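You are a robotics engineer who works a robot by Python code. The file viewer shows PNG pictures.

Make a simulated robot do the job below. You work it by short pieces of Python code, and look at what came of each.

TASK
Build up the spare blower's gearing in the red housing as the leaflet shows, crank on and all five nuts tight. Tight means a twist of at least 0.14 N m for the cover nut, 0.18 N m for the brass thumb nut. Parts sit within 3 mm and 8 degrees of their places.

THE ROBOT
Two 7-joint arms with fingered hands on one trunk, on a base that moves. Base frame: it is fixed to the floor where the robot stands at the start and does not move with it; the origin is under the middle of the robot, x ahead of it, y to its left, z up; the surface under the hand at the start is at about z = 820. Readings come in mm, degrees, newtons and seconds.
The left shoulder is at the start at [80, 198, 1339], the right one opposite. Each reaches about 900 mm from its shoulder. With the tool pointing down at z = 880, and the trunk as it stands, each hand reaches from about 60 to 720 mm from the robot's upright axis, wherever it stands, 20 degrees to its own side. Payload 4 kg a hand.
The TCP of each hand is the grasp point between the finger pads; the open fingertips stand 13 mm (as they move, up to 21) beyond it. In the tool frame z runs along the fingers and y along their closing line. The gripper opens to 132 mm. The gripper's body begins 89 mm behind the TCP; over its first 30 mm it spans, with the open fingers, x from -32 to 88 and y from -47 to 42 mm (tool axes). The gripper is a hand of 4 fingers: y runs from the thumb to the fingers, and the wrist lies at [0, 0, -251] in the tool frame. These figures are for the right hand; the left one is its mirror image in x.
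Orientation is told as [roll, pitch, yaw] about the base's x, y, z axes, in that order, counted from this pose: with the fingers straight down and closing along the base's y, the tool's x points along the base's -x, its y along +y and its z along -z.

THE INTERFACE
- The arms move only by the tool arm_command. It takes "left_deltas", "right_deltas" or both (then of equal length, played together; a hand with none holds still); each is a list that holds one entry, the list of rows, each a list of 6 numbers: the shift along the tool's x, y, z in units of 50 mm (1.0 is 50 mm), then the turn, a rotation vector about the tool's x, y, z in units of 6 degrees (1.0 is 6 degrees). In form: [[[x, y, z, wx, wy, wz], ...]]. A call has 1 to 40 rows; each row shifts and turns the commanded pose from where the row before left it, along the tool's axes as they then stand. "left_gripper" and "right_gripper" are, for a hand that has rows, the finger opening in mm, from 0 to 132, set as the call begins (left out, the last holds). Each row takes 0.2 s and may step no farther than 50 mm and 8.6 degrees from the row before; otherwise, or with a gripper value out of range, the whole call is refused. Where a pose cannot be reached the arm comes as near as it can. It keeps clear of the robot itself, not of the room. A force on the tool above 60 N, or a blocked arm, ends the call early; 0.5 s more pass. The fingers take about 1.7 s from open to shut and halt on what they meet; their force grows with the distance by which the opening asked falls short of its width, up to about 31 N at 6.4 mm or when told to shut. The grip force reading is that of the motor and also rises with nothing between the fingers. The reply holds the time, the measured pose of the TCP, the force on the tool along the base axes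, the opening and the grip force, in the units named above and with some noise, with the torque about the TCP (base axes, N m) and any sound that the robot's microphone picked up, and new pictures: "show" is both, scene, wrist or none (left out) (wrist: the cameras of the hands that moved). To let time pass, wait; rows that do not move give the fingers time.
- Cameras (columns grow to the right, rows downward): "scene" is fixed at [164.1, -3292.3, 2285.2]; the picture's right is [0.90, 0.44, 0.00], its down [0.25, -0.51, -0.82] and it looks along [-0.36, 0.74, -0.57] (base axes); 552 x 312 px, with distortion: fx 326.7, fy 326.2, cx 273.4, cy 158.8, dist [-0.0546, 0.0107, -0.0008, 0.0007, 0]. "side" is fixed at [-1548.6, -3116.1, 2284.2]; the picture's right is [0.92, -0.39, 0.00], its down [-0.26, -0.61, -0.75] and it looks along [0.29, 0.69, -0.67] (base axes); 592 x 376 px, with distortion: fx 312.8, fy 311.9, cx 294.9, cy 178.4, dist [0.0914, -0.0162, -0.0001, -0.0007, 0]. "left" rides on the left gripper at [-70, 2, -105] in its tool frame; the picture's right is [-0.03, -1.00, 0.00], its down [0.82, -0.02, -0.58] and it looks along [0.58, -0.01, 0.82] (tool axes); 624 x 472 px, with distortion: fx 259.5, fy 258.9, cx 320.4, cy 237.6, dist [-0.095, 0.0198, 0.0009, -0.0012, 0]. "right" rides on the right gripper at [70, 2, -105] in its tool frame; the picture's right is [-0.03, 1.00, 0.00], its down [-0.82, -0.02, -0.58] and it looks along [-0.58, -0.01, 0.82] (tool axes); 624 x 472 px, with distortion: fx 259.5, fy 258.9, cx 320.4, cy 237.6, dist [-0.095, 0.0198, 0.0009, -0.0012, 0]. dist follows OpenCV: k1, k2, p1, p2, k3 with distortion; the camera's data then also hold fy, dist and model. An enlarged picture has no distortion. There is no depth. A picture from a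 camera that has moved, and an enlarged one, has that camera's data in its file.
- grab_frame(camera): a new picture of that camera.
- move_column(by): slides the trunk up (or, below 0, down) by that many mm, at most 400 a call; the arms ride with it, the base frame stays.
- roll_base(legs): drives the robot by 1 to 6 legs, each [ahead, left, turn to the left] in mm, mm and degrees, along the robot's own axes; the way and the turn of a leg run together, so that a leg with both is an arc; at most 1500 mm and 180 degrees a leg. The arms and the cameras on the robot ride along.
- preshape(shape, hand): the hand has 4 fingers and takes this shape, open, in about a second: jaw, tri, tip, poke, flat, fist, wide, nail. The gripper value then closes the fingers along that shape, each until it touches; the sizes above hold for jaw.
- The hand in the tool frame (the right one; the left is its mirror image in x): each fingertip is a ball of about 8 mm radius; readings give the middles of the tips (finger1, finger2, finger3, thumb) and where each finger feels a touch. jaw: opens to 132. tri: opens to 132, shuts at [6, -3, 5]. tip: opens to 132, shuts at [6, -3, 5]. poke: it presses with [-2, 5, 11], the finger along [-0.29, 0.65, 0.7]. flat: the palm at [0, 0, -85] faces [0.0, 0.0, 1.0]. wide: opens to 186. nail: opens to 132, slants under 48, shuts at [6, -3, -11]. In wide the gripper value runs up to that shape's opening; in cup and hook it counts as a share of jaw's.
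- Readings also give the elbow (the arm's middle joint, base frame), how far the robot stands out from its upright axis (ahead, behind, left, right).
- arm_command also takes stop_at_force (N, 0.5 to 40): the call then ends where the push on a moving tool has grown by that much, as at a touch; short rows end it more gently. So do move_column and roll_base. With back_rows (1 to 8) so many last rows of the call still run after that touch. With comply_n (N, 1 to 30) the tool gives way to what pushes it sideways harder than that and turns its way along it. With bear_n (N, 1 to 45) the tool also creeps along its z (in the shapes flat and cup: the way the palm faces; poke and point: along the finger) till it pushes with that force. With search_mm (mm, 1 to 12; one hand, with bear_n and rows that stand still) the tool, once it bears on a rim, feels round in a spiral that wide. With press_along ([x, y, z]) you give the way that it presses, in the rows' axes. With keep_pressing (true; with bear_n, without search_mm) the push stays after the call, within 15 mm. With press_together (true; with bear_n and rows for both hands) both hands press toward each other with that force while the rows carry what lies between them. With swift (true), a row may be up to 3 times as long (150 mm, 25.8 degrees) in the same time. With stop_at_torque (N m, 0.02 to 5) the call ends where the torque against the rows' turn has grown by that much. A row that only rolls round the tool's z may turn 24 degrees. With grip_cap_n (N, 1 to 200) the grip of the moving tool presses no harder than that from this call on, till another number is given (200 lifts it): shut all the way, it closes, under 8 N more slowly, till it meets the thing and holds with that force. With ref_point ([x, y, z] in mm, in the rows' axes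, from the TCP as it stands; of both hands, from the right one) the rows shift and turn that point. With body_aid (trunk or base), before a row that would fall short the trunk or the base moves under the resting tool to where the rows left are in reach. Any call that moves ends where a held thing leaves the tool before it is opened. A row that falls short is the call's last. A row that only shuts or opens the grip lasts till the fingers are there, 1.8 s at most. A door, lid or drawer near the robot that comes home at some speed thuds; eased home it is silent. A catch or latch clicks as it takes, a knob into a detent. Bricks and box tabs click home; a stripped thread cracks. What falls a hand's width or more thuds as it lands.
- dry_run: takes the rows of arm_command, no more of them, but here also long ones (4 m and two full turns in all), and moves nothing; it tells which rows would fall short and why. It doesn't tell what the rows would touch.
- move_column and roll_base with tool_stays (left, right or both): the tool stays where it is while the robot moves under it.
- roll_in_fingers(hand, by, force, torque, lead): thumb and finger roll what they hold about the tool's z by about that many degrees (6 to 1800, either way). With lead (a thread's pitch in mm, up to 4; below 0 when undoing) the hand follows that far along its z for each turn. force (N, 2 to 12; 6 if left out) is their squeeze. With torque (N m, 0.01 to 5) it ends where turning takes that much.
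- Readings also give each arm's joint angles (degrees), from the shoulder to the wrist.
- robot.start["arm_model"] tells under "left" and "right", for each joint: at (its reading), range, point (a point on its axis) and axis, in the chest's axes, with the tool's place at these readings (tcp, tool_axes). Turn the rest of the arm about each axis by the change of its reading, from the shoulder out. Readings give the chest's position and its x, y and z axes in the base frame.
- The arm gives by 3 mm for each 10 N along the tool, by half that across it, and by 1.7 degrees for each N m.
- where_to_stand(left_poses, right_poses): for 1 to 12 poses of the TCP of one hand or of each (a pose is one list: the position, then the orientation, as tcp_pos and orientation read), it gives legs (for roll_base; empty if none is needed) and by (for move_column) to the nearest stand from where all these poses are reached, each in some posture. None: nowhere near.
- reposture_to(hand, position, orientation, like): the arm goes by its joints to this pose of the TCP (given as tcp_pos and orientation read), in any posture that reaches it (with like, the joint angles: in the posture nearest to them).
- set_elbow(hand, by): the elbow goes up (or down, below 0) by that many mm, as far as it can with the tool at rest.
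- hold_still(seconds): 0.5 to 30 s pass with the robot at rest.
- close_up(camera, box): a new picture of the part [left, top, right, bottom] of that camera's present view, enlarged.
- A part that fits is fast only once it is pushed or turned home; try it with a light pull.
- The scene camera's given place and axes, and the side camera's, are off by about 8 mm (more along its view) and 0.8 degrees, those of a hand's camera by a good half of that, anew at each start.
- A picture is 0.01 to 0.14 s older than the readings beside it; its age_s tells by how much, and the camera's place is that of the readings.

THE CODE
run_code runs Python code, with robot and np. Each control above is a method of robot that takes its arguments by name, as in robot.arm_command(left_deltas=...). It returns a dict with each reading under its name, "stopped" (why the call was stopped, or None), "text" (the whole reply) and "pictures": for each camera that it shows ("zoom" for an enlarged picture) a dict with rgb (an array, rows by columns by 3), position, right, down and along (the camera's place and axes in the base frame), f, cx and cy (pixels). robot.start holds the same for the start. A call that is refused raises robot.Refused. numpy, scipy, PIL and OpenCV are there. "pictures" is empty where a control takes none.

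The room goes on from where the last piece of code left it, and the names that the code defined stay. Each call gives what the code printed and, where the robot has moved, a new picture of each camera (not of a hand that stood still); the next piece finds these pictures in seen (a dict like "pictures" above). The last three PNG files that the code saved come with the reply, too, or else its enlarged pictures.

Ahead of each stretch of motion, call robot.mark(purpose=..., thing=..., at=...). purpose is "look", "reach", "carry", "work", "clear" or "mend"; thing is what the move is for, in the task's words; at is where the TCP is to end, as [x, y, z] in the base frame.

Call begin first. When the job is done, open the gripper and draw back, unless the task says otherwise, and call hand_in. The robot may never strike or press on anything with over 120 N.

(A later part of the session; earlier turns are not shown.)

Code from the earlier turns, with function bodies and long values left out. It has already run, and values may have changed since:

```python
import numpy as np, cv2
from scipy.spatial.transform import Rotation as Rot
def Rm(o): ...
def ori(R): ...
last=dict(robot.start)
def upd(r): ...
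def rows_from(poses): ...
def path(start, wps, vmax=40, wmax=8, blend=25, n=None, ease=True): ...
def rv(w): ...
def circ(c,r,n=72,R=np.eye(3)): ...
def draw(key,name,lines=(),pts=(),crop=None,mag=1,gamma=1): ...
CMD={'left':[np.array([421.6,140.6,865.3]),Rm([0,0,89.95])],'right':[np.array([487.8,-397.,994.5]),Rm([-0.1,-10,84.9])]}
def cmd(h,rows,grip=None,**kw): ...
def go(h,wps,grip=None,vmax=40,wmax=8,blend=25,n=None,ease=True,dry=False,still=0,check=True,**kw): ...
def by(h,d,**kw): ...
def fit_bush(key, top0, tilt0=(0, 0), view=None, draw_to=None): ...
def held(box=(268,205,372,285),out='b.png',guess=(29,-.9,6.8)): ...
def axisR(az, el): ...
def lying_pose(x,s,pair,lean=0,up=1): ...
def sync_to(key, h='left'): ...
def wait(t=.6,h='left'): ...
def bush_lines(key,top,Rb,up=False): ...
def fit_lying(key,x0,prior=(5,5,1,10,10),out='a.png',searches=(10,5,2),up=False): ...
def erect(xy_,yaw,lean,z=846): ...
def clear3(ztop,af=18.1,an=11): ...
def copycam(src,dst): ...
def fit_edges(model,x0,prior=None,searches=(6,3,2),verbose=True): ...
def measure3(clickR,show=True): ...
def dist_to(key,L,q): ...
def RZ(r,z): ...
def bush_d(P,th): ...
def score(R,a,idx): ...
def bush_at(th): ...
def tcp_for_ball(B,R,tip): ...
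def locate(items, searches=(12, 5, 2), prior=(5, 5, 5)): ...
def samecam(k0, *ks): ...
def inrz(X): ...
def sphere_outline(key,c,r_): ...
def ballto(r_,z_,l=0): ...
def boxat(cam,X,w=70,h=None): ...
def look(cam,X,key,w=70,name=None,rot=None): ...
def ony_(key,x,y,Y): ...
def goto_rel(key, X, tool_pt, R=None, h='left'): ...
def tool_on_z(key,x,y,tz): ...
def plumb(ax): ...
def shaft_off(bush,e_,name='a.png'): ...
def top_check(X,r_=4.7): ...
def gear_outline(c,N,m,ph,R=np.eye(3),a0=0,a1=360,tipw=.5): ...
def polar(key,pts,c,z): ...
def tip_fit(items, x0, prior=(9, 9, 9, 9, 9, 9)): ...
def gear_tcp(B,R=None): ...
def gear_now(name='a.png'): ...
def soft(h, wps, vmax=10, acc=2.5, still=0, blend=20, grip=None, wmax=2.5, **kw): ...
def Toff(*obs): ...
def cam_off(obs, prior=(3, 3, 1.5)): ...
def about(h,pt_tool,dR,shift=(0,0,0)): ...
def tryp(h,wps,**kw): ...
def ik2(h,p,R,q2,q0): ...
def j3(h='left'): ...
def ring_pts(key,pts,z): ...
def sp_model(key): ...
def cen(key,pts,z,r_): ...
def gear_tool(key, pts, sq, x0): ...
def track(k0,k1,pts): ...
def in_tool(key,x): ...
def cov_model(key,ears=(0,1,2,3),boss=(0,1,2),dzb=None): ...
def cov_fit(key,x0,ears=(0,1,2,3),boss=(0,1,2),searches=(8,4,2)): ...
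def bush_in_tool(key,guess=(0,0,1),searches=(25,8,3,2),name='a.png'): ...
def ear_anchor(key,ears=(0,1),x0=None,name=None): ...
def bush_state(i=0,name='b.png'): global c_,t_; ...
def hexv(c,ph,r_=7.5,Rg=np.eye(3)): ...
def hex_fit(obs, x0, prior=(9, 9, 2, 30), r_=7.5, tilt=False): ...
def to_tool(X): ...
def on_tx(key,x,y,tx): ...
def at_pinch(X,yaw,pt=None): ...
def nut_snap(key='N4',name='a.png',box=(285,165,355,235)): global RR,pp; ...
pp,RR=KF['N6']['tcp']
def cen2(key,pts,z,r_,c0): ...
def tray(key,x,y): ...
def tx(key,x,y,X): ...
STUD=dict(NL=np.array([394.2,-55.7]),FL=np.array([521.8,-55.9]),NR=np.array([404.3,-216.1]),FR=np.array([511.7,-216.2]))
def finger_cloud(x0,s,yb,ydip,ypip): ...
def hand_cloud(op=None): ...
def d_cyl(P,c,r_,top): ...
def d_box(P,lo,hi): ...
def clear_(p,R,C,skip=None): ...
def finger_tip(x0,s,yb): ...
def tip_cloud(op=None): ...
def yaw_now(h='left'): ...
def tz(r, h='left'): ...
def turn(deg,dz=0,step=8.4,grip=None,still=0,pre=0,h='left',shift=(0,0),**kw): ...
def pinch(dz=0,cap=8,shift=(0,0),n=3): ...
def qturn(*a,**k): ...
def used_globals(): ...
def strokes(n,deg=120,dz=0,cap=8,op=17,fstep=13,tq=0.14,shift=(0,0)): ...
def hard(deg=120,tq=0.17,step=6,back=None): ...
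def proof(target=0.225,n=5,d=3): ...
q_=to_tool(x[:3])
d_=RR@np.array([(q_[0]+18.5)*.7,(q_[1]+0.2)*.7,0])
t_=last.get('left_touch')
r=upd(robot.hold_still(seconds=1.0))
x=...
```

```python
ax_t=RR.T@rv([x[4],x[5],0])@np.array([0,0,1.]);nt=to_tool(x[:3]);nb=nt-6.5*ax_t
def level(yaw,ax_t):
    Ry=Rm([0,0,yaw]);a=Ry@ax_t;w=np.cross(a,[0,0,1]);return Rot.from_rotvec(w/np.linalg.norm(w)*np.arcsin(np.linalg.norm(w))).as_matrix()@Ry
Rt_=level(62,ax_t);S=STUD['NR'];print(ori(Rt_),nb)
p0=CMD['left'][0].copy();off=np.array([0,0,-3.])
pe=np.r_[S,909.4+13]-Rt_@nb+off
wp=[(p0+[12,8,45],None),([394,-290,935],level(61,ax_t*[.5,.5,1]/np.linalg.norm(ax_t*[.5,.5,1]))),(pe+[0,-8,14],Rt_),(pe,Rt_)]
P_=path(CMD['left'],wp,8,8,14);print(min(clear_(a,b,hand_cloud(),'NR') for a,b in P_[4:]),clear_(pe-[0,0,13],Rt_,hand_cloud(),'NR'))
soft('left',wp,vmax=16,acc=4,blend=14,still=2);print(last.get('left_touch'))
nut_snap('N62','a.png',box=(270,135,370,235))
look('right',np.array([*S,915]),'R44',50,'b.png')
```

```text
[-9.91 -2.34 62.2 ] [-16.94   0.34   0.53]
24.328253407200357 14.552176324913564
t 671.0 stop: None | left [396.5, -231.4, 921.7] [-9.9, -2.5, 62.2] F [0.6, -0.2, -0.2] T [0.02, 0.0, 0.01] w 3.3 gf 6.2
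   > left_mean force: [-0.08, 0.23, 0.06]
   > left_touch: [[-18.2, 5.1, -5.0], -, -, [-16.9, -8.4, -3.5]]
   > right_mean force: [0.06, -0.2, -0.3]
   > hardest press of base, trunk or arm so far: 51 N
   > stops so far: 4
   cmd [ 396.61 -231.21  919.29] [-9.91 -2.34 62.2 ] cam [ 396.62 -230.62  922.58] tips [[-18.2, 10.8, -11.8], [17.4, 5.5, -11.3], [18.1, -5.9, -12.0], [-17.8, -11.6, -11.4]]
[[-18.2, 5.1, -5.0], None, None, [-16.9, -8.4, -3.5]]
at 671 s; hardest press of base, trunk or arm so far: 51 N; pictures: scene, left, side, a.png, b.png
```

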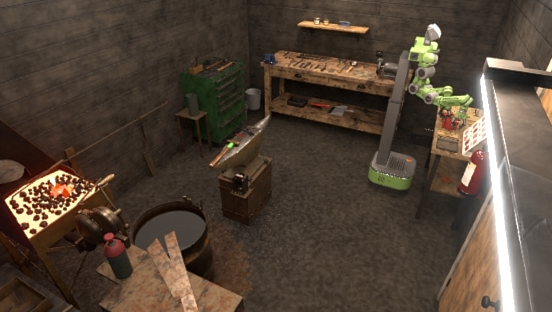

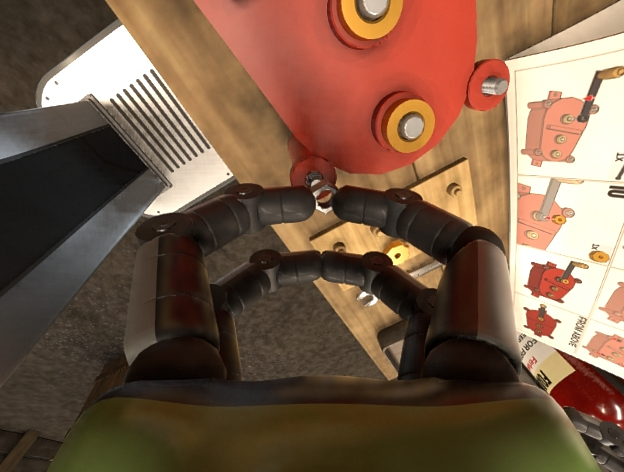

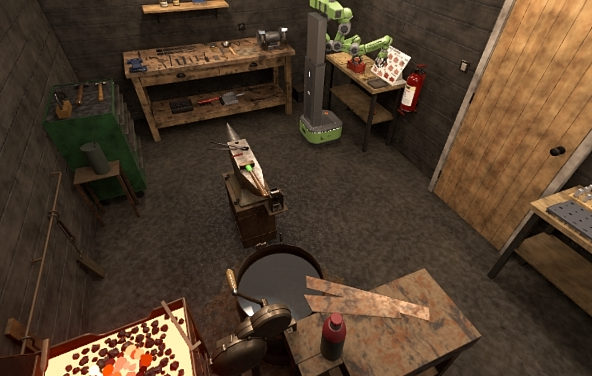

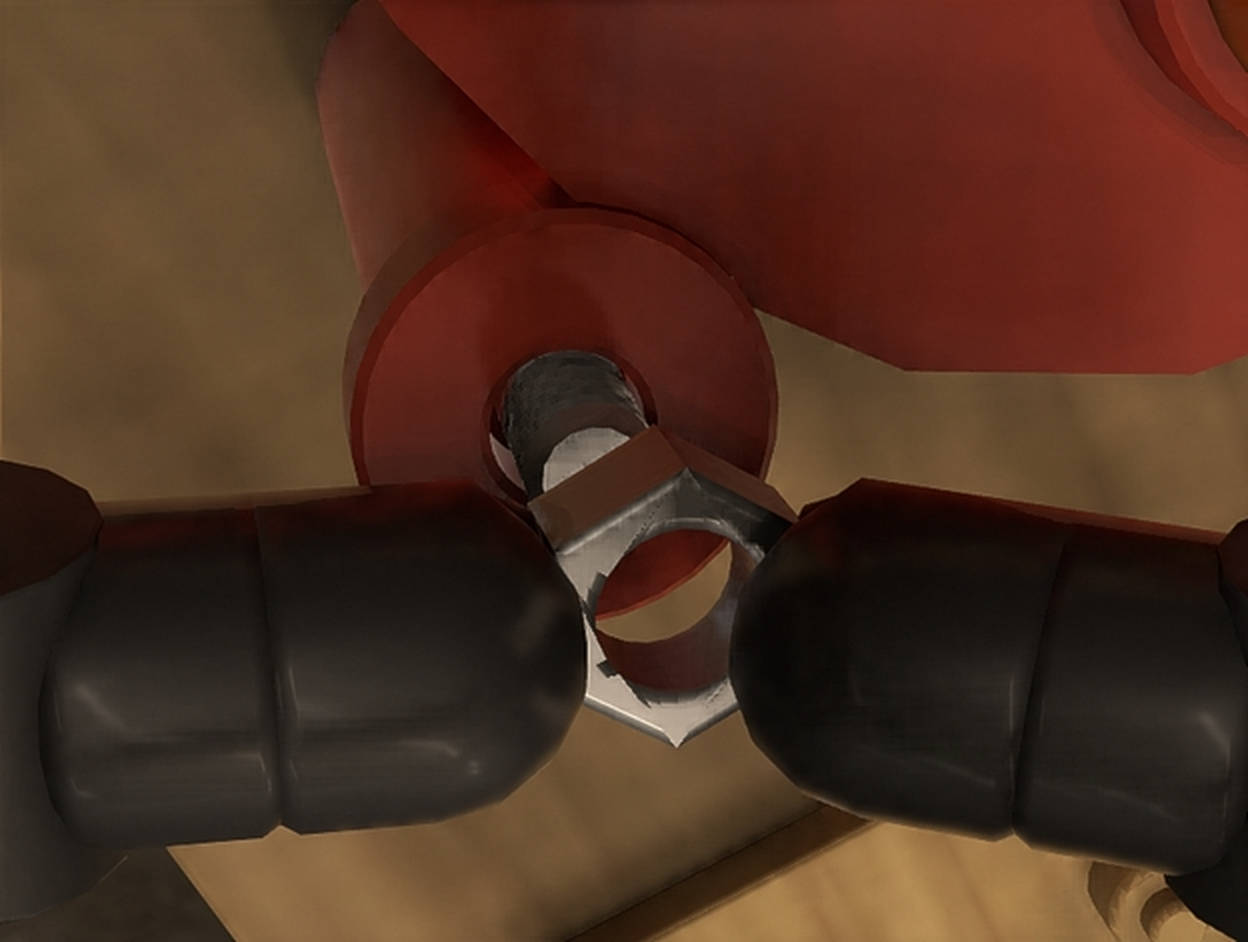

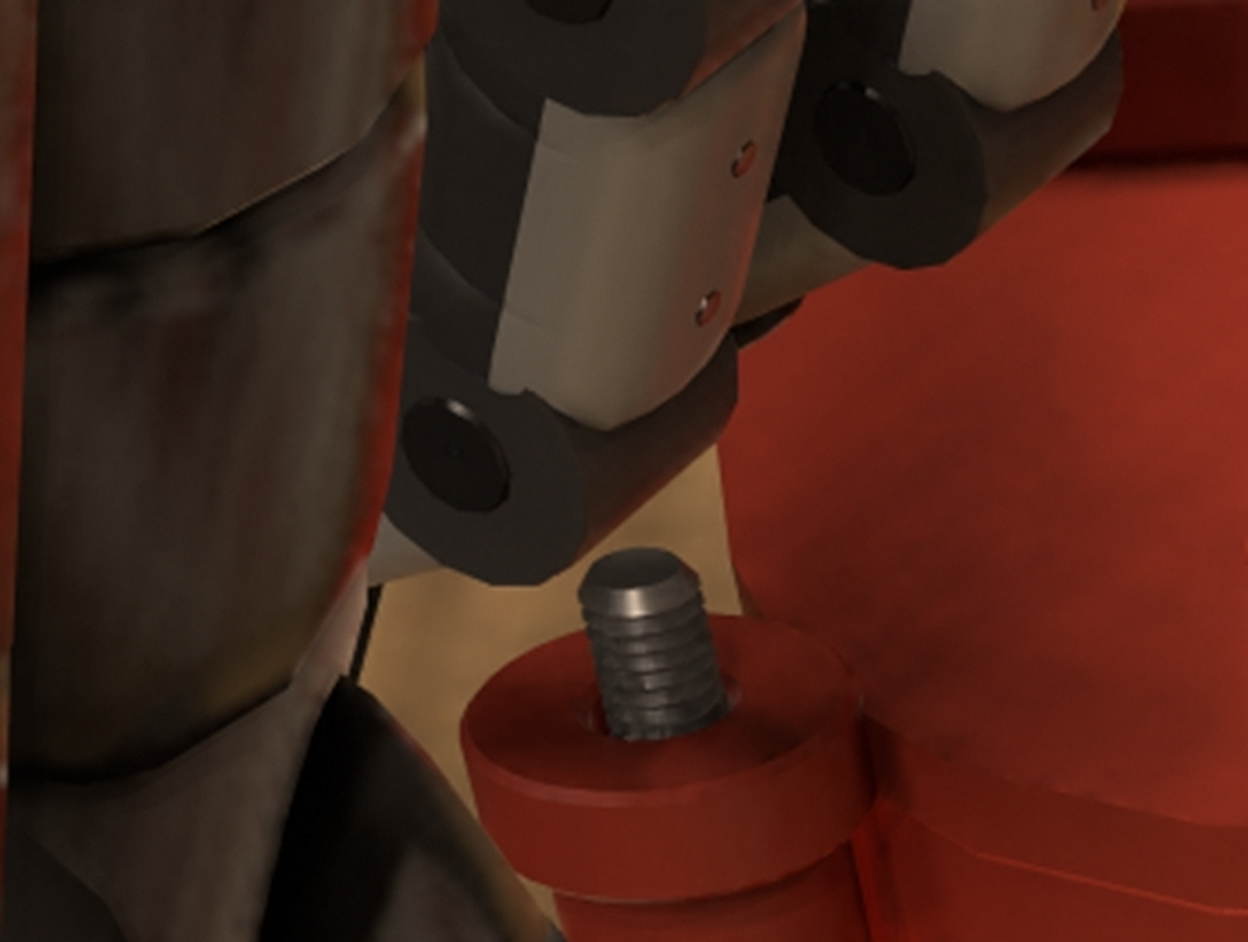

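```python
x=hex_fit([('N62',[(687,470),(677,746)],0),('N62',[(655,426),(778,488),(530,503)],-6.5)],[404,-216,928.5,2,0,0],prior=(9,9,1.5,40,20,20),tilt=True,r_=7.42);Rg_=rv([x[4],x[5],0]);bot=x[:3]+Rg_@[0,0,-6.5];print(to_tool(x[:3]),'bottom',bot)
st=cen2('N62',[(543,482),(548,456),(568,435),(598,427),(625,434)],909.4,2.9,[404,-216]);print(st);st=st[0]
draw('N62','a.png',lines=[circ([st[0],st[1],909.4],2.9),circ([st[0],st[1],900.6],4),hexv(x[:3],x[3],7.42,Rg_),hexv(bot,x[3],7.42,Rg_)],crop=(400,250,900,800),mag=2)
```

```text
hex [ 405.31 -216.16  928.41    1.72   -0.41    2.44] rms 1.0
[-17.09  -1.83  -4.81] bottom [ 405.04 -216.21  921.91]
(array([ 404.09, -215.86]), np.float64(0.04))
at 671 s; hardest press of base, trunk or arm so far: 51 N; pictures: a.png
```

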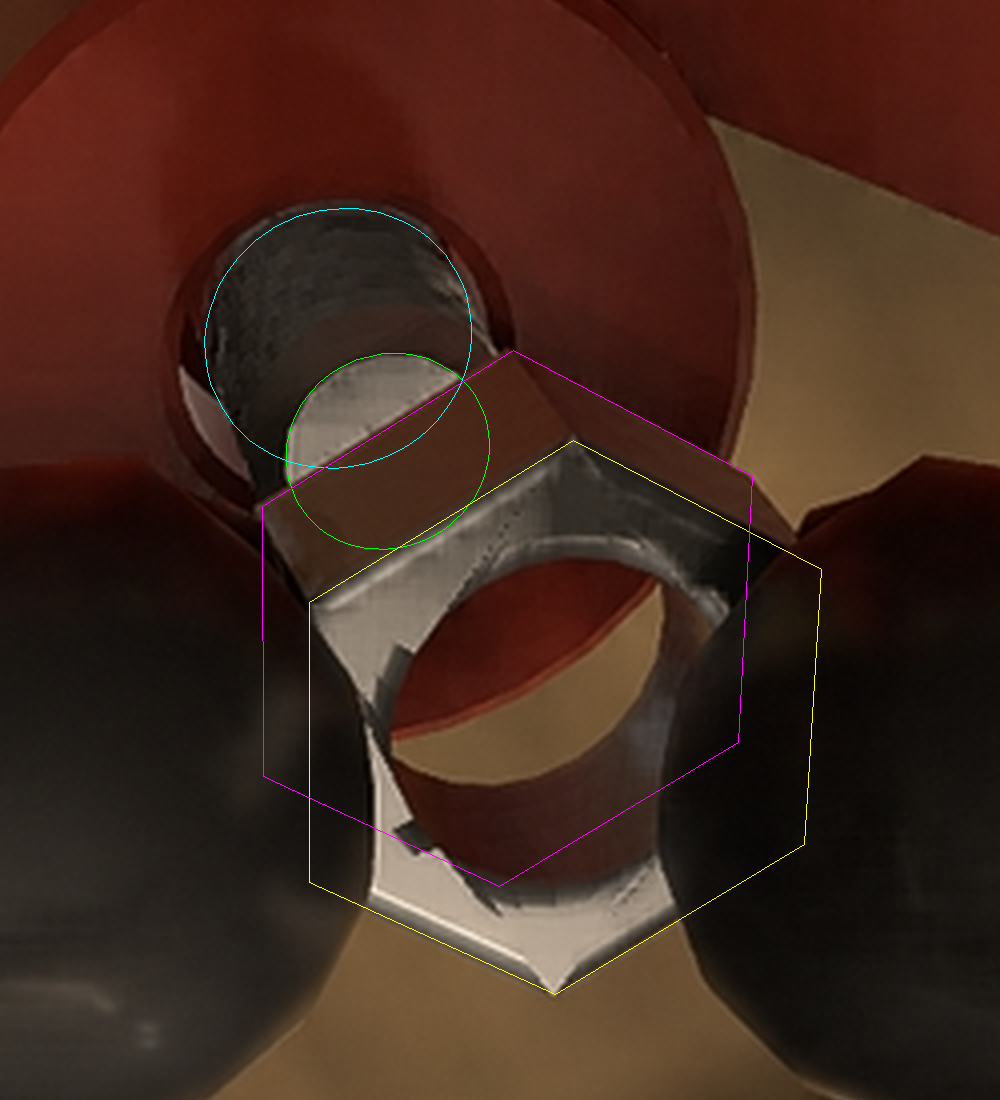

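```python
by('left',[-0.8,0.15,-9.5],vmax=4,still=1)
nut_snap('N63','a.png',box=(270,150,370,230));print(last.get('left_touch'))
look('right',np.array([*S,915]),'R45',50,'b.png')
```

```text
t 672.3 stop: None | left [395.4, -230.9, 912.4] [-9.9, -2.5, 62.1] F [0.2, 0.0, 0.1] T [0.02, 0.01, -0.01] w 2.6 gf 6.0
   > left_touch: [[-17.0, 6.7, -3.9], -, -, [-17.8, -7.2, -3.7]]
   > hardest press of base, trunk or arm so far: 51 N
   > stops so far: 4
   cmd [ 395.81 -231.06  909.79] [-9.91 -2.34 62.2 ] cam [ 396.44 -230.56  912.74] tips [[-18.1, 10.9, -10.4], [17.4, 5.5, -11.3], [18.1, -5.9, -12.0], [-18.1, -11.2, -11.5]]
[[-17.0, 6.7, -3.9], None, None, [-17.8, -7.2, -3.7]]
at 672 s; hardest press of base, trunk or arm so far: 51 N; pictures: scene, left, side, a.png, b.png
```

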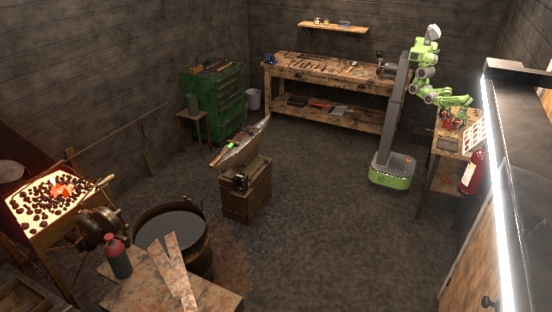

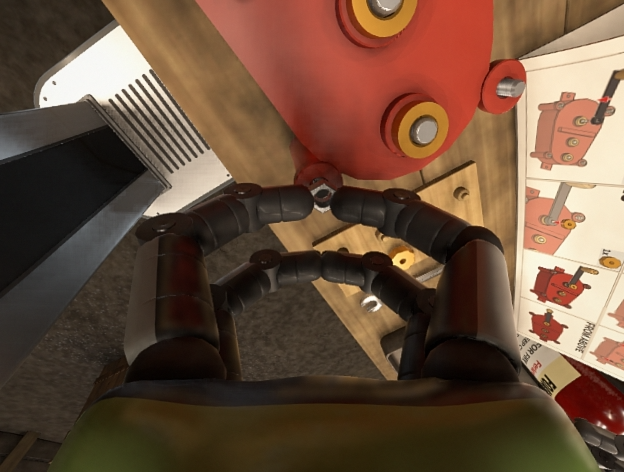

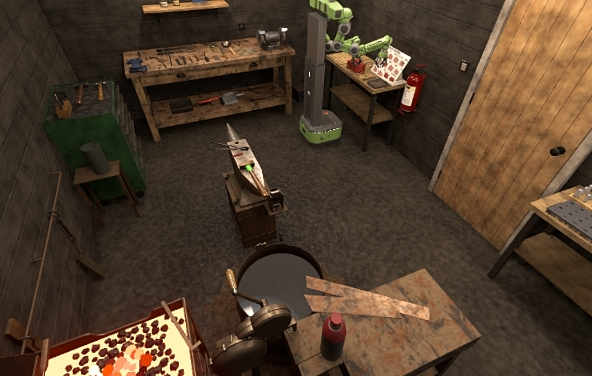

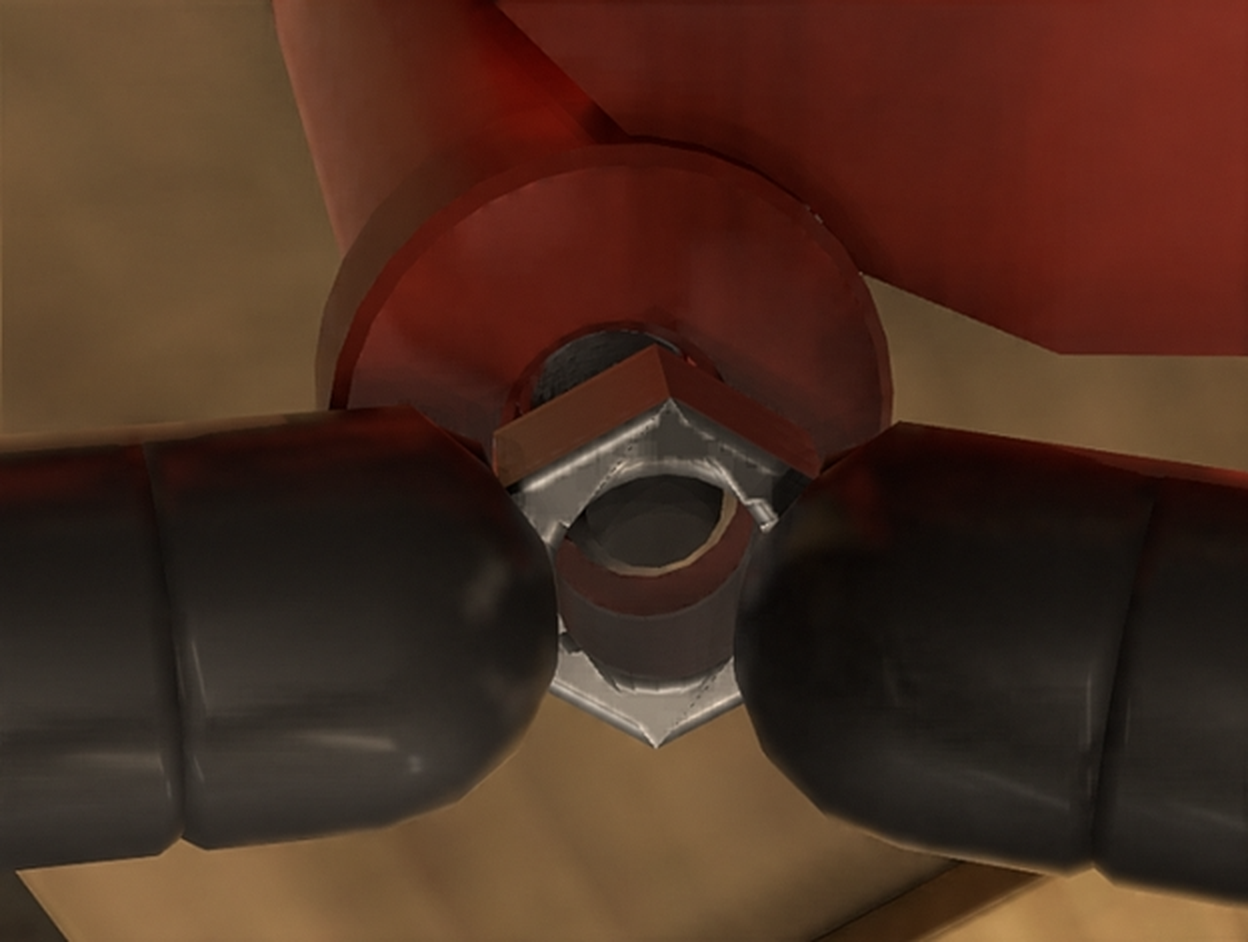

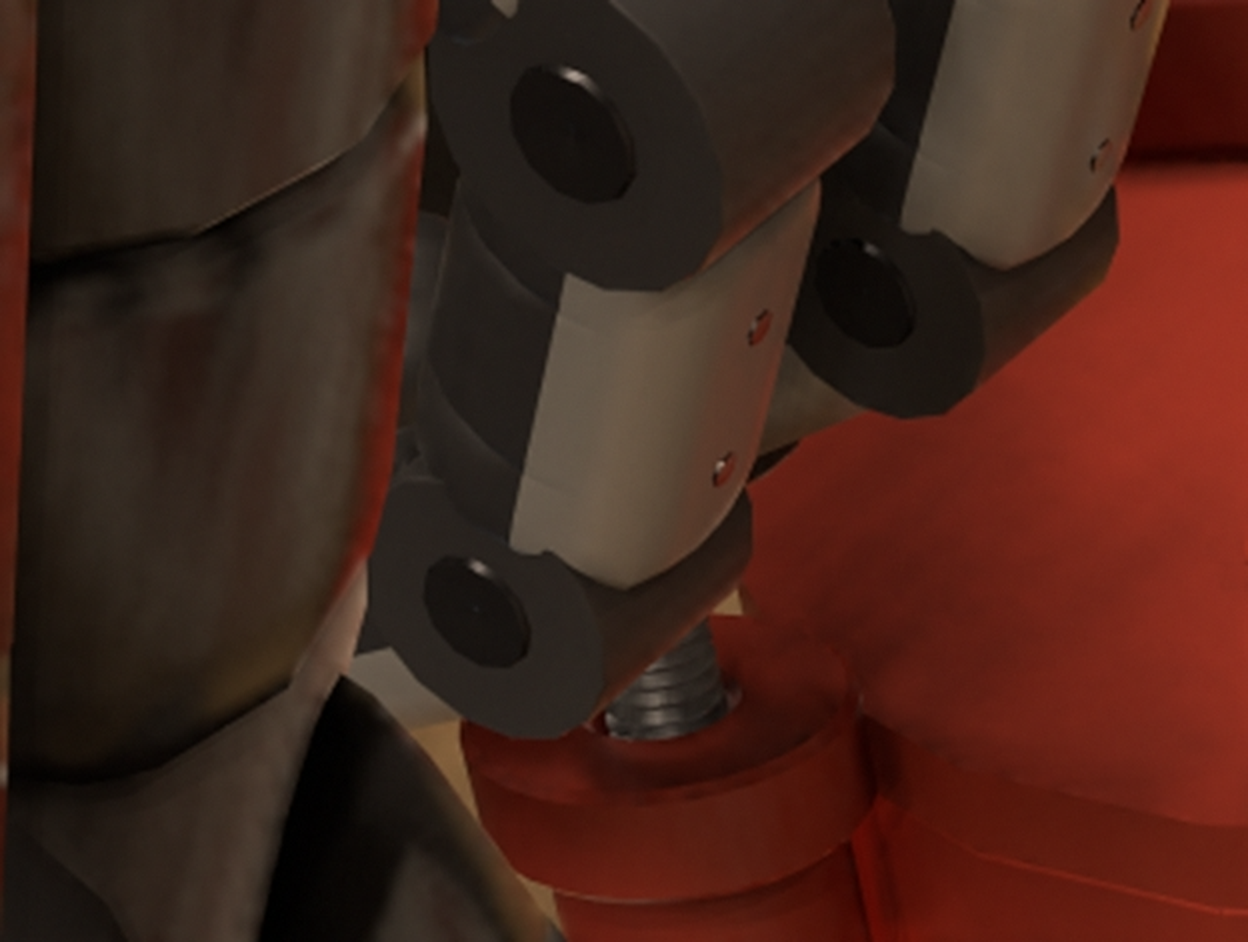

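```python
x=hex_fit([('N63',[(672,400),(657,747)],0),('N63',[(658,345),(812,438),(496,432)],-6.5)],[404,-216,917.5,2,0,0],prior=(9,9,1.5,40,20,20),tilt=True,r_=7.42);Rg_=rv([x[4],x[5],0]);bot=x[:3]+Rg_@[0,0,-6.5];print(to_tool(x[:3]),'bottom',bot)
st=cen2('N63',[(580,549),(605,566),(640,571),(680,562),(708,540),(722,510)],909.4,2.9,[404,-216]);print(st);st=st[0]
draw('N63','a.png',lines=[circ([st[0],st[1],909.4],2.9),circ([st[0],st[1],900.6],4),hexv(x[:3],x[3],7.42,Rg_),hexv(bot,x[3],7.42,Rg_)],crop=(400,250,900,800),mag=2)
```

```text
hex [ 404.09 -215.51  917.81    0.82   -5.01   -4.34] rms 1.3
[-17.1   -0.55  -4.27] bottom [ 404.58 -216.08  911.36]
(array([ 404.53, -216.65]), np.float64(0.36))
at 672 s; hardest press of base, trunk or arm so far: 51 N; pictures: a.png
```

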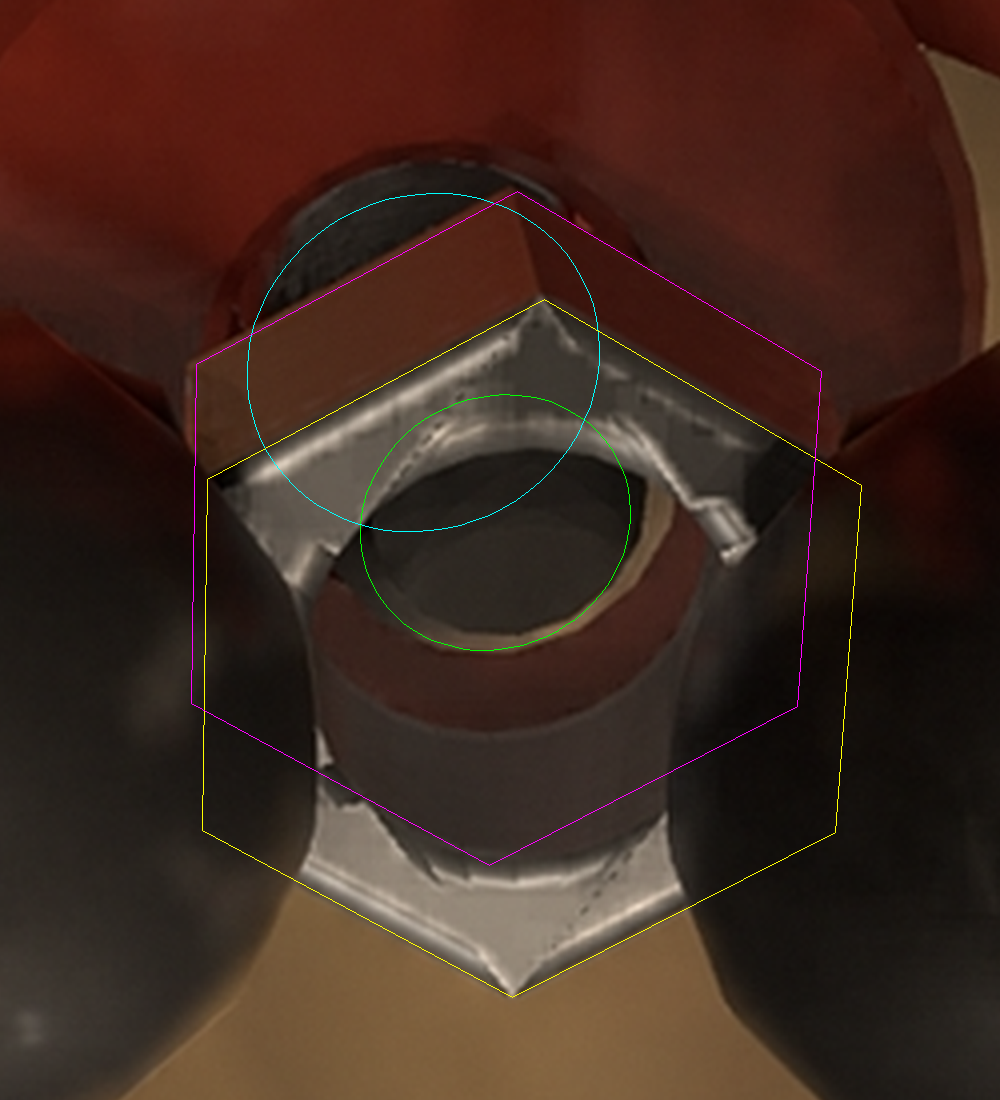

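```python
nb=to_tool(bot);p0,Rc=CMD['left'][0].copy(),CMD['left'][1].copy()
dR=rv([3.8,3.2,0]);c_0=p0+Rc@nb
Rn=dR@Rc;print(ori(Rn))
wp=[(p0+[0.1,0.1,-3],None),(c_0+[0.1,0.1,-6.0]-Rn@nb,Rn)]
r=go('left',wp,vmax=1.5,wmax=1.7,blend=0,ease=False,stop_at_force=2);print(r.get('left_touch'))
nut_snap('N64','a.png',box=(270,150,370,230))
look('right',np.array([*S,915]),'R46',50,'b.png')
```

```text
[-5.29 -4.2  61.94]
t 674.1 stop: stopped in row 5 (left hand): the force on the tool changed by as much as was asked; the commanded pose now lies on the row's line, as far along as the tool got | left [395.4, -230.5, 907.5] [-6.6, -3.7, 61.9] F [-0.8, -0.8, -0.3] T [-0.02, 0.0, 0.03] w 2.6 gf 6.0
   > left_touch: [[-15.7, 5.5, -2.5], -, -, [-20.0, -6.7, -3.0]]
   > hardest press of base, trunk or arm so far: 51 N
   > stops so far: 4
   > stopped in row 5 (left hand): the force on the tool changed by as much as was asked; the commanded pose now lies on the row's line, as far along as the tool got
   resynced
   cmd [ 395.76 -230.72  907.6 ] [-6.6 -3.7 61.9] cam [ 396.59 -231.23  907.82] tips [[-18.1, 12.7, -10.4], [17.4, 5.5, -11.3], [18.1, -5.9, -12.0], [-18.1, -11.2, -11.5]]
[[-15.7, 5.5, -2.5], None, None, [-20.0, -6.7, -3.0]]
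at 674 s; hardest press of base, trunk or arm so far: 51 N; pictures: scene, left, side, a.png, b.png
```

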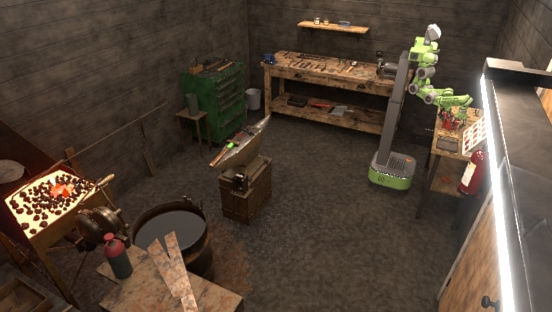

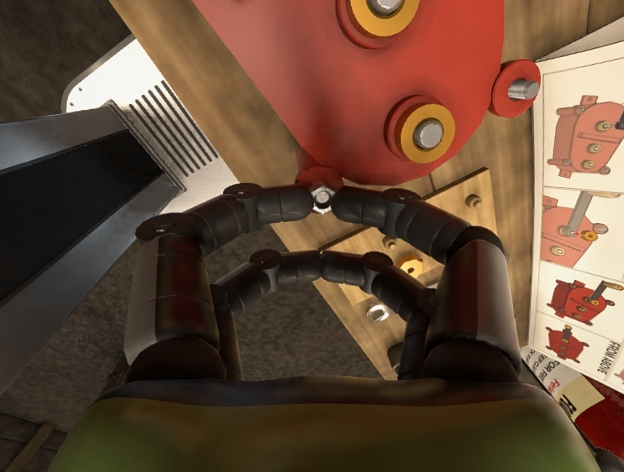

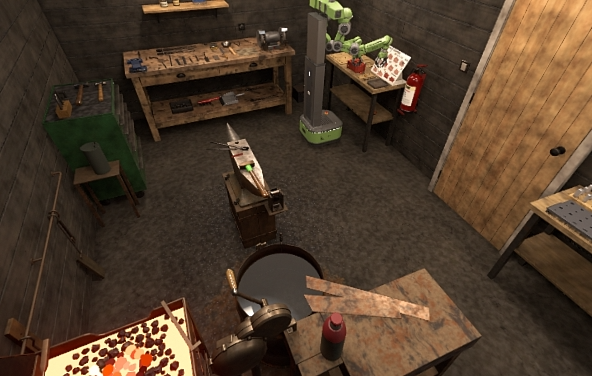

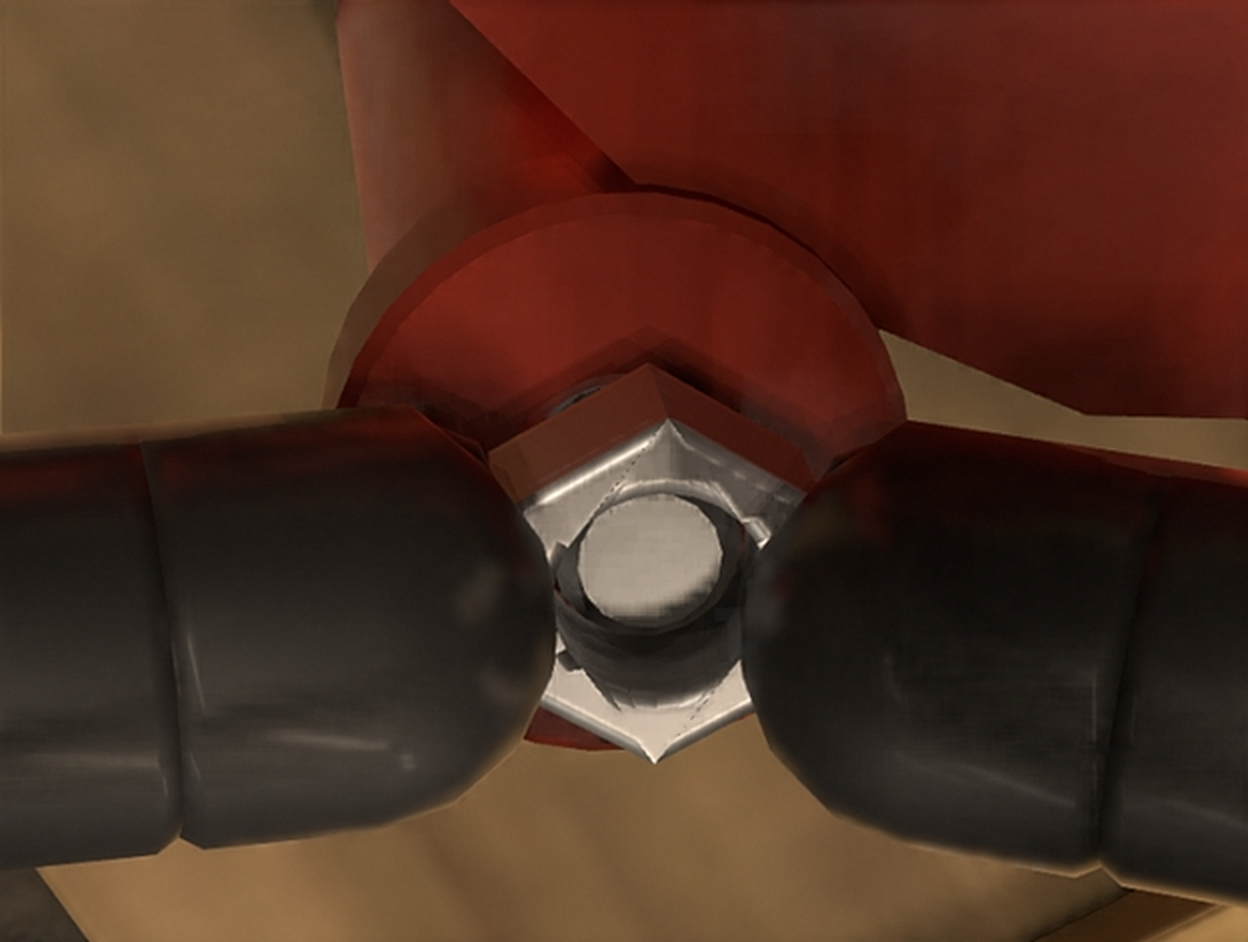

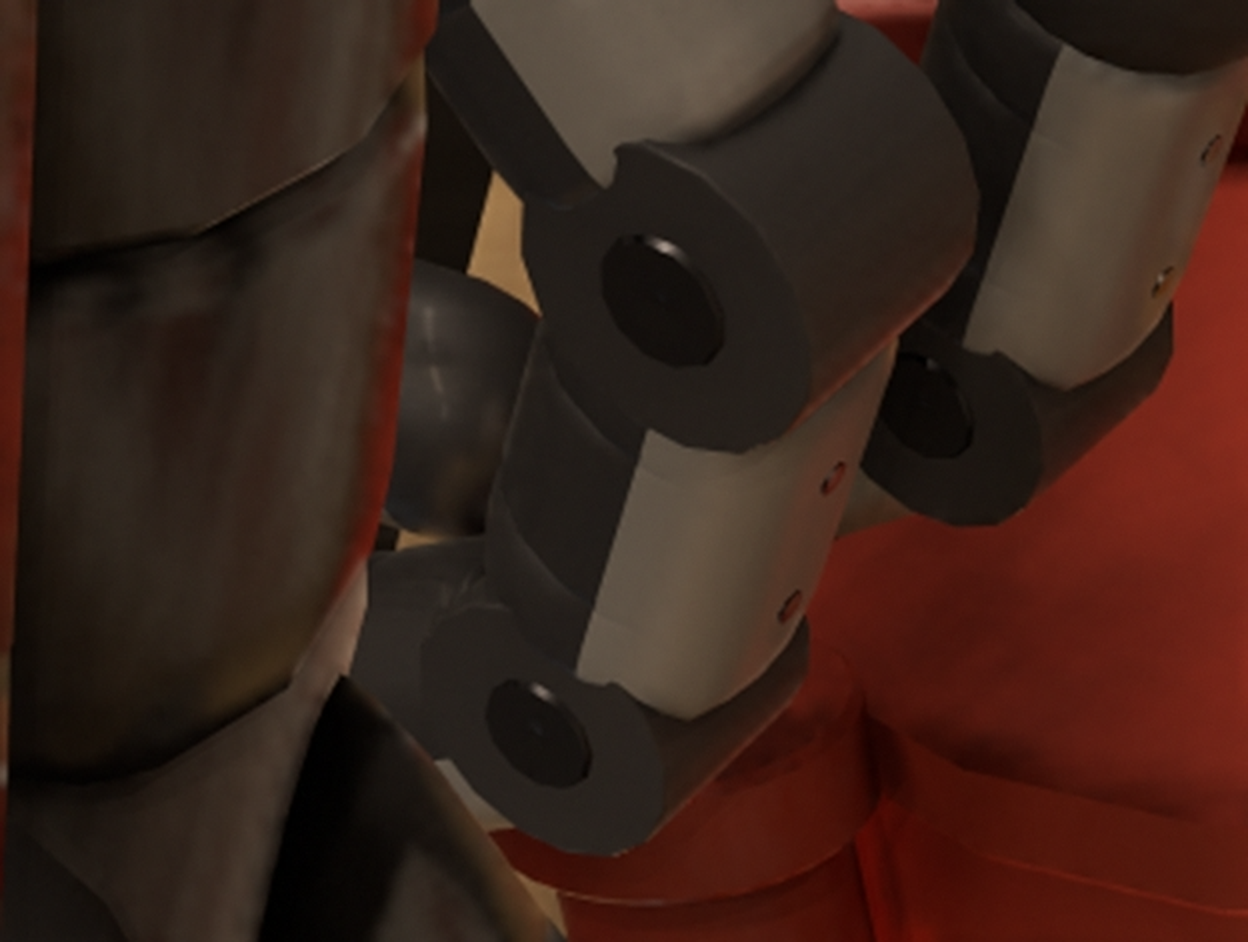

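```python
x=hex_fit([('N64',[(669,419),(654,765)],0),('N64',[(647,363),(810,452),(487,452)],-6.5)],[404,-216,913,2,0,0],prior=(9,9,1.5,40,20,20),tilt=True,r_=7.42);print(to_tool(x[:3]))
for k,ys in(('NR',range(-66,82,6)),('FR',range(102,252,6))):
    print(k,[(y,round(clear_(*at_pinch([*STUD[k],898.5],y),hand_cloud(),k)),round(clear_(*at_pinch([*STUD[k],898.5],y),hand_cloud(17),k))) for y in ys])
print([l for l in last['text'].split('\n') if 'allow' in l])
```

```text
hex [ 404.08 -216.82  913.77    0.77   -1.25   -0.06] rms 3.2
[-16.59  -0.43  -4.86]
NR [(-66, 1, -2), (-60, 3, 1), (-54, 6, 4), (-48, 9, 7), (-42, 12, 11), (-36, 15, 15), (-30, 18, 18), (-24, 21, 20), (-18, 25, 23), (-12, 28, 26), (-6, 30, 29), (0, 32, 32), (6, 33, 34), (12, 32, 32), (18, 30, 31), (24, 28, 29), (30, 25, 26), (36, 21, 22), (42, 18, 18), (48, 15, 15), (54, 12, 11), (60, 9, 8), (66, 6, 4), (72, 4, 1), (78, 2, -2)]
FR [(102, 0, -3), (108, 3, 0), (114, 5, 4), (120, 8, 7), (126, 11, 11), (132, 15, 14), (138, 18, 18), (144, 21, 22), (150, 24, 25), (156, 28, 28), (162, 30, 30), (168, 31, 32), (174, 32, 33), (180, 31, 31), (186, 29, 29), (192, 27, 26), (198, 24, 23), (204, 20, 20), (210, 17, 18), (216, 14, 14), (222, 11, 10), (228, 8, 7), (234, 5, 3), (240, 3, 0), (246, 1, -2)]
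["left joints allow a turn about the tool's z of: [160.0, -220.0]"]
at 674 s; hardest press of base, trunk or arm so far: 51 N; pictures: none, as the robot has not moved
```

```python
robot.mark(purpose='work',thing='cover nut (near right stud)',at=[393.7,-201.5,899])
nc=np.array([-17.2,-0.4,-3.]);p0,Rc=CMD['left'][0].copy(),CMD['left'][1].copy();c_0=p0+Rc@nc
tilt=Rot.from_matrix(Rc@Rm([0,0,61.9]).T).as_rotvec();poses=[(p0,Rc)];n_=16
for i in range(1,n_+1):
    f=i/n_;yw=61.9+(-54-61.9)*f;g_=max(0,1-f*1.8)
    Ri=Rm([0,0,yw])@Rm([0,0,61.9]).T@Rot.from_rotvec(tilt*g_).as_matrix()@Rm([0,0,61.9])
    poses.append((c_0+np.array([-0.2,-0.2,-1.2])*min(1,2*f)-Ri@nc,Ri))
rows=rows_from(poses);print(robot.dry_run(left_deltas=[rows])['text'][:60])
r=cmd('left',rows,stop_at_torque=0.16);print(r.get('left_touch'))
nut_snap('N65','a.png',box=(270,150,370,230))
look('right',np.array([*S,910]),'R47',50,'b.png')
```

```text
every row is in reach
left fingertips at the last pose, as n
t 677.6 stop: None | left [394.3, -201.7, 908.2] [0.1, -0.6, -53.9] F [0.8, -2.1, 1.8] T [-0.03, -0.02, 0.03] w 3.2 gf 5.6
   > left_touch: [[-20.7, 5.2, -3.3], -, -, [-18.4, -7.3, -3.6]]
   > hardest press of base, trunk or arm so far: 51 N
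   > stops so far: 4
   cmd [ 393.81 -201.82  907.52] [  0.   0. -54.] cam [ 394.95 -201.8   907.01] tips [[-18.1, 12.7, -10.4], [17.4, 5.5, -11.3], [18.1, -5.9, -12.0], [-17.9, -11.7, -10.5]]
[[-20.7, 5.2, -3.3], None, None, [-18.4, -7.3, -3.6]]
at 678 s; hardest press of base, trunk or arm so far: 51 N; pictures: scene, left, side, a.png, b.png
```

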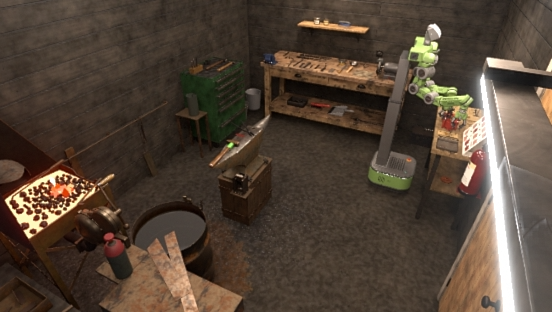

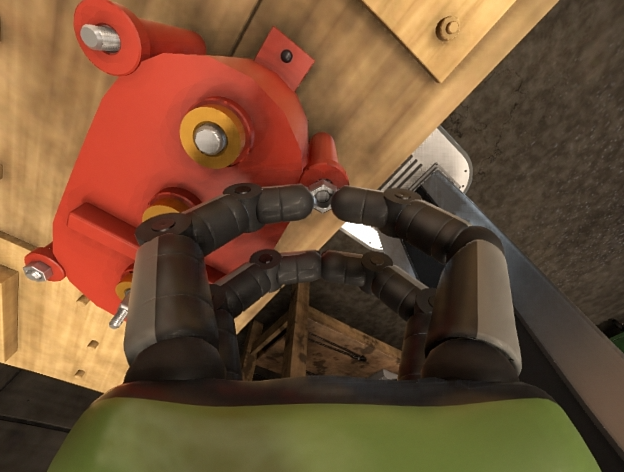

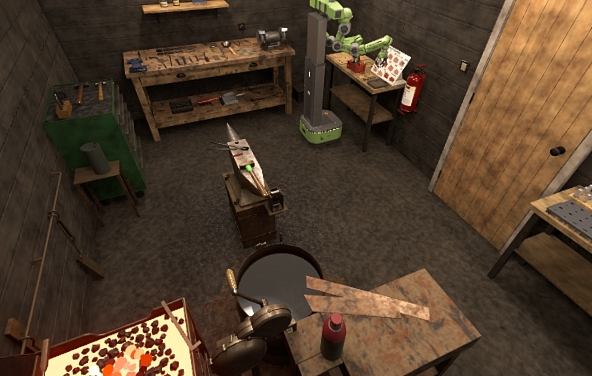

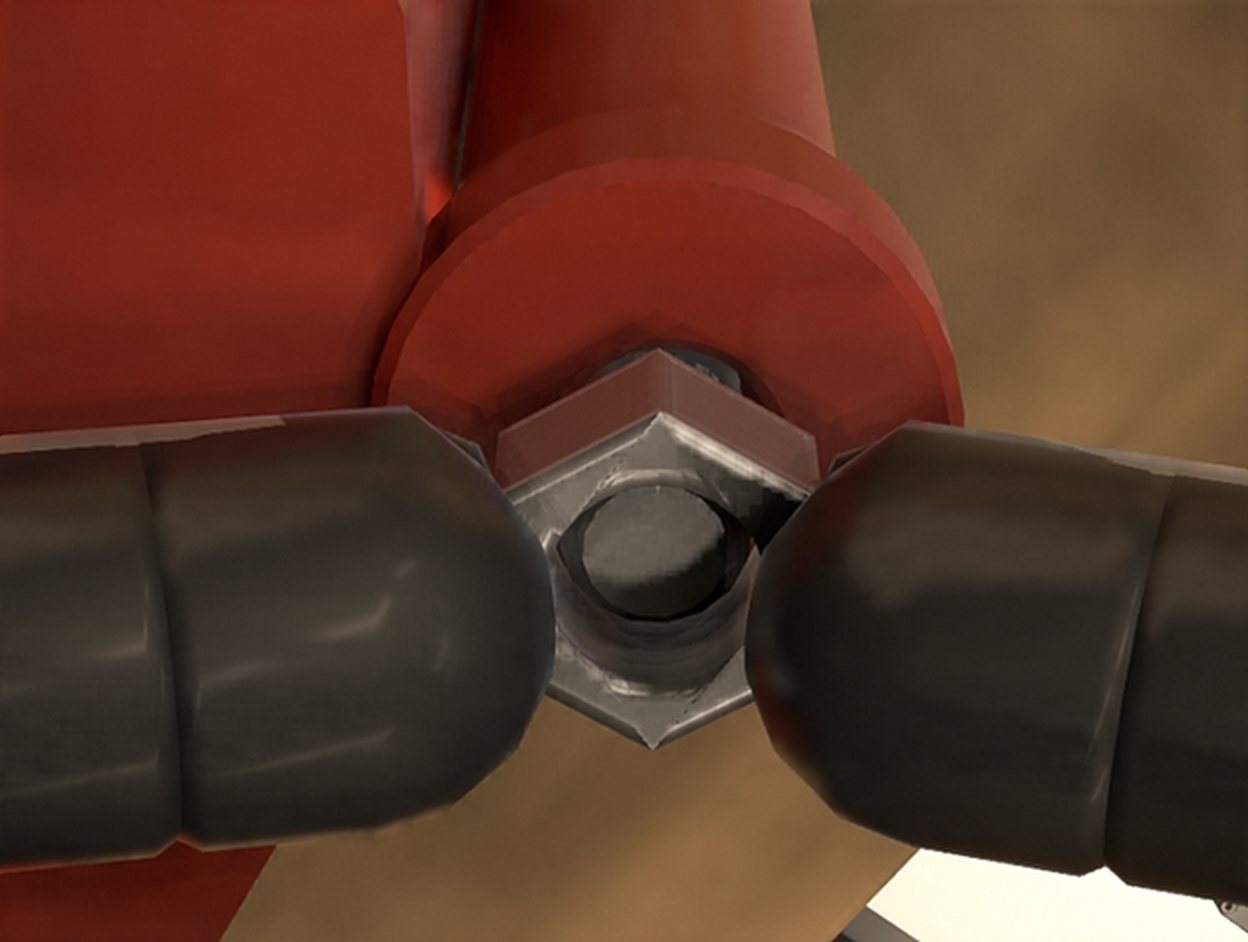

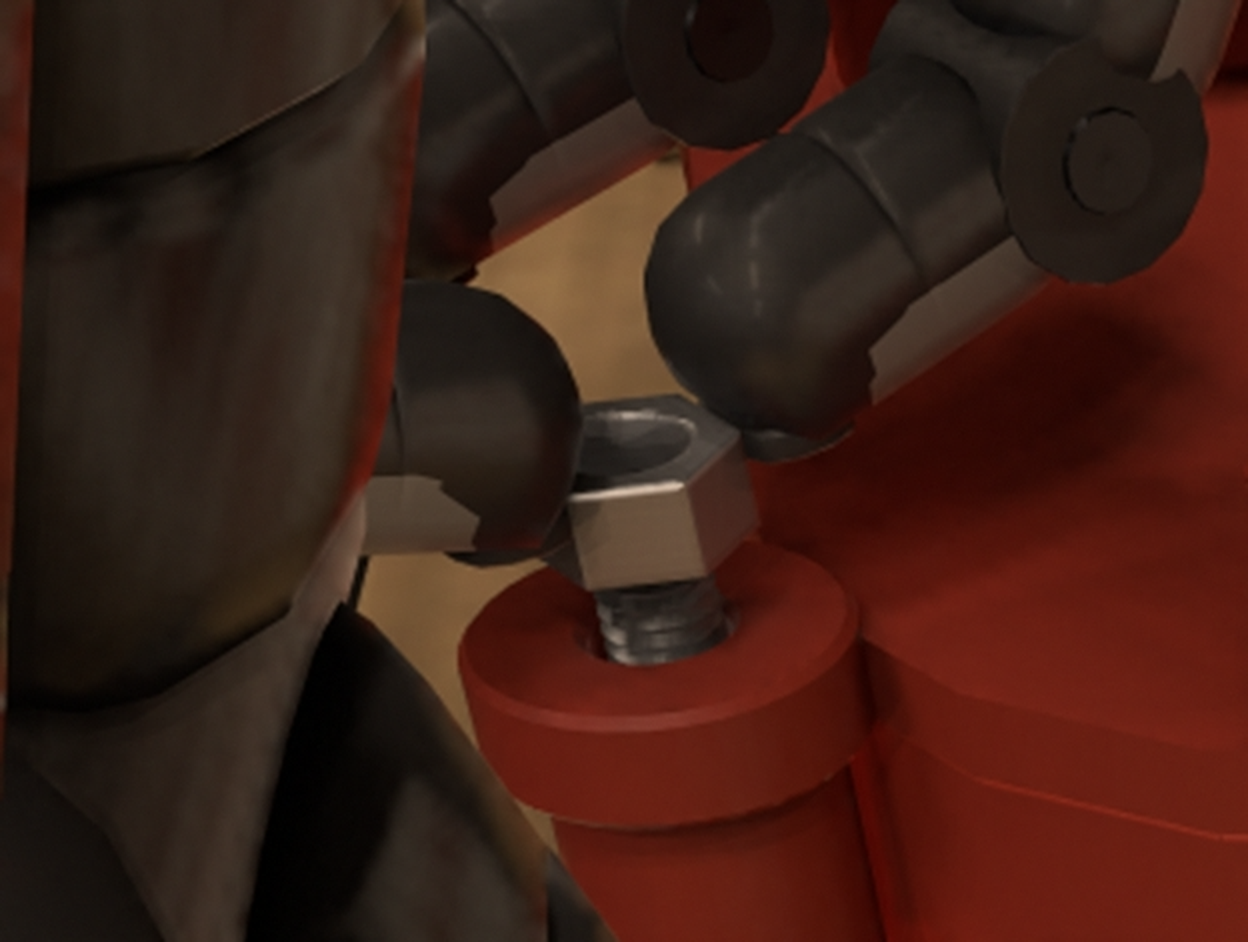

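```python
r=qturn(-120,8.3,step=14,grip=17,pre=1,swift=True)
r=qturn(120,0.3,step=13,grip=0,grip_cap_n=9,pre=2,swift=True,stop_at_torque=0.14)
if not r['stopped']: strokes(2,dz=0.15,cap=9)
nut_snap('N66','a.png',box=(270,160,370,240))
look('right',np.array([*S,910]),'R48',50,'b.png')
```

```text
t 681.1 yaw 65.9 tz 0.058 Tz 0.07 F [-0.6, 0.3, -0.3] z 899.0 w 16.5 gf 0.0 None None []
t 684.8 yaw -53.9 tz -0.027 Tz -0.04 F [-0.6, -0.4, 0.6] z 897.7 w 2.8 gf 9.0 [[-19.5, 6.4, -11.4], None, None, [-18.0, -6.8, -12.1]] None []
t 687.8 yaw 66.0 tz 0.012 Tz 0.01 F [0.2, 0.2, 0.0] z 898.2 w 15.7 gf 0.1 None None []
t 691.1 yaw -54.5 tz 0.053 Tz 0.01 F [-1.4, -2.2, 0.2] z 899.0 w 3.6 gf 9.0 [[-18.9, 7.4, -11.5], None, None, [-17.2, -5.7, -11.2]] None []
t 694.1 yaw 65.8 tz -0.010 Tz -0.01 F [-0.1, -0.2, -0.2] z 899.4 w 16.6 gf 0.1 None None []
t 697.3 yaw -54.4 tz 0.014 Tz -0.03 F [-1.6, -2.0, -0.8] z 899.4 w 3.6 gf 8.8 [[-19.1, 7.4, -11.2], None, None, [-17.9, -5.7, -11.0]] None []
at 697 s; hardest press of base, trunk or arm so far: 51 N; pictures: scene, left, side, a.png, b.png
```

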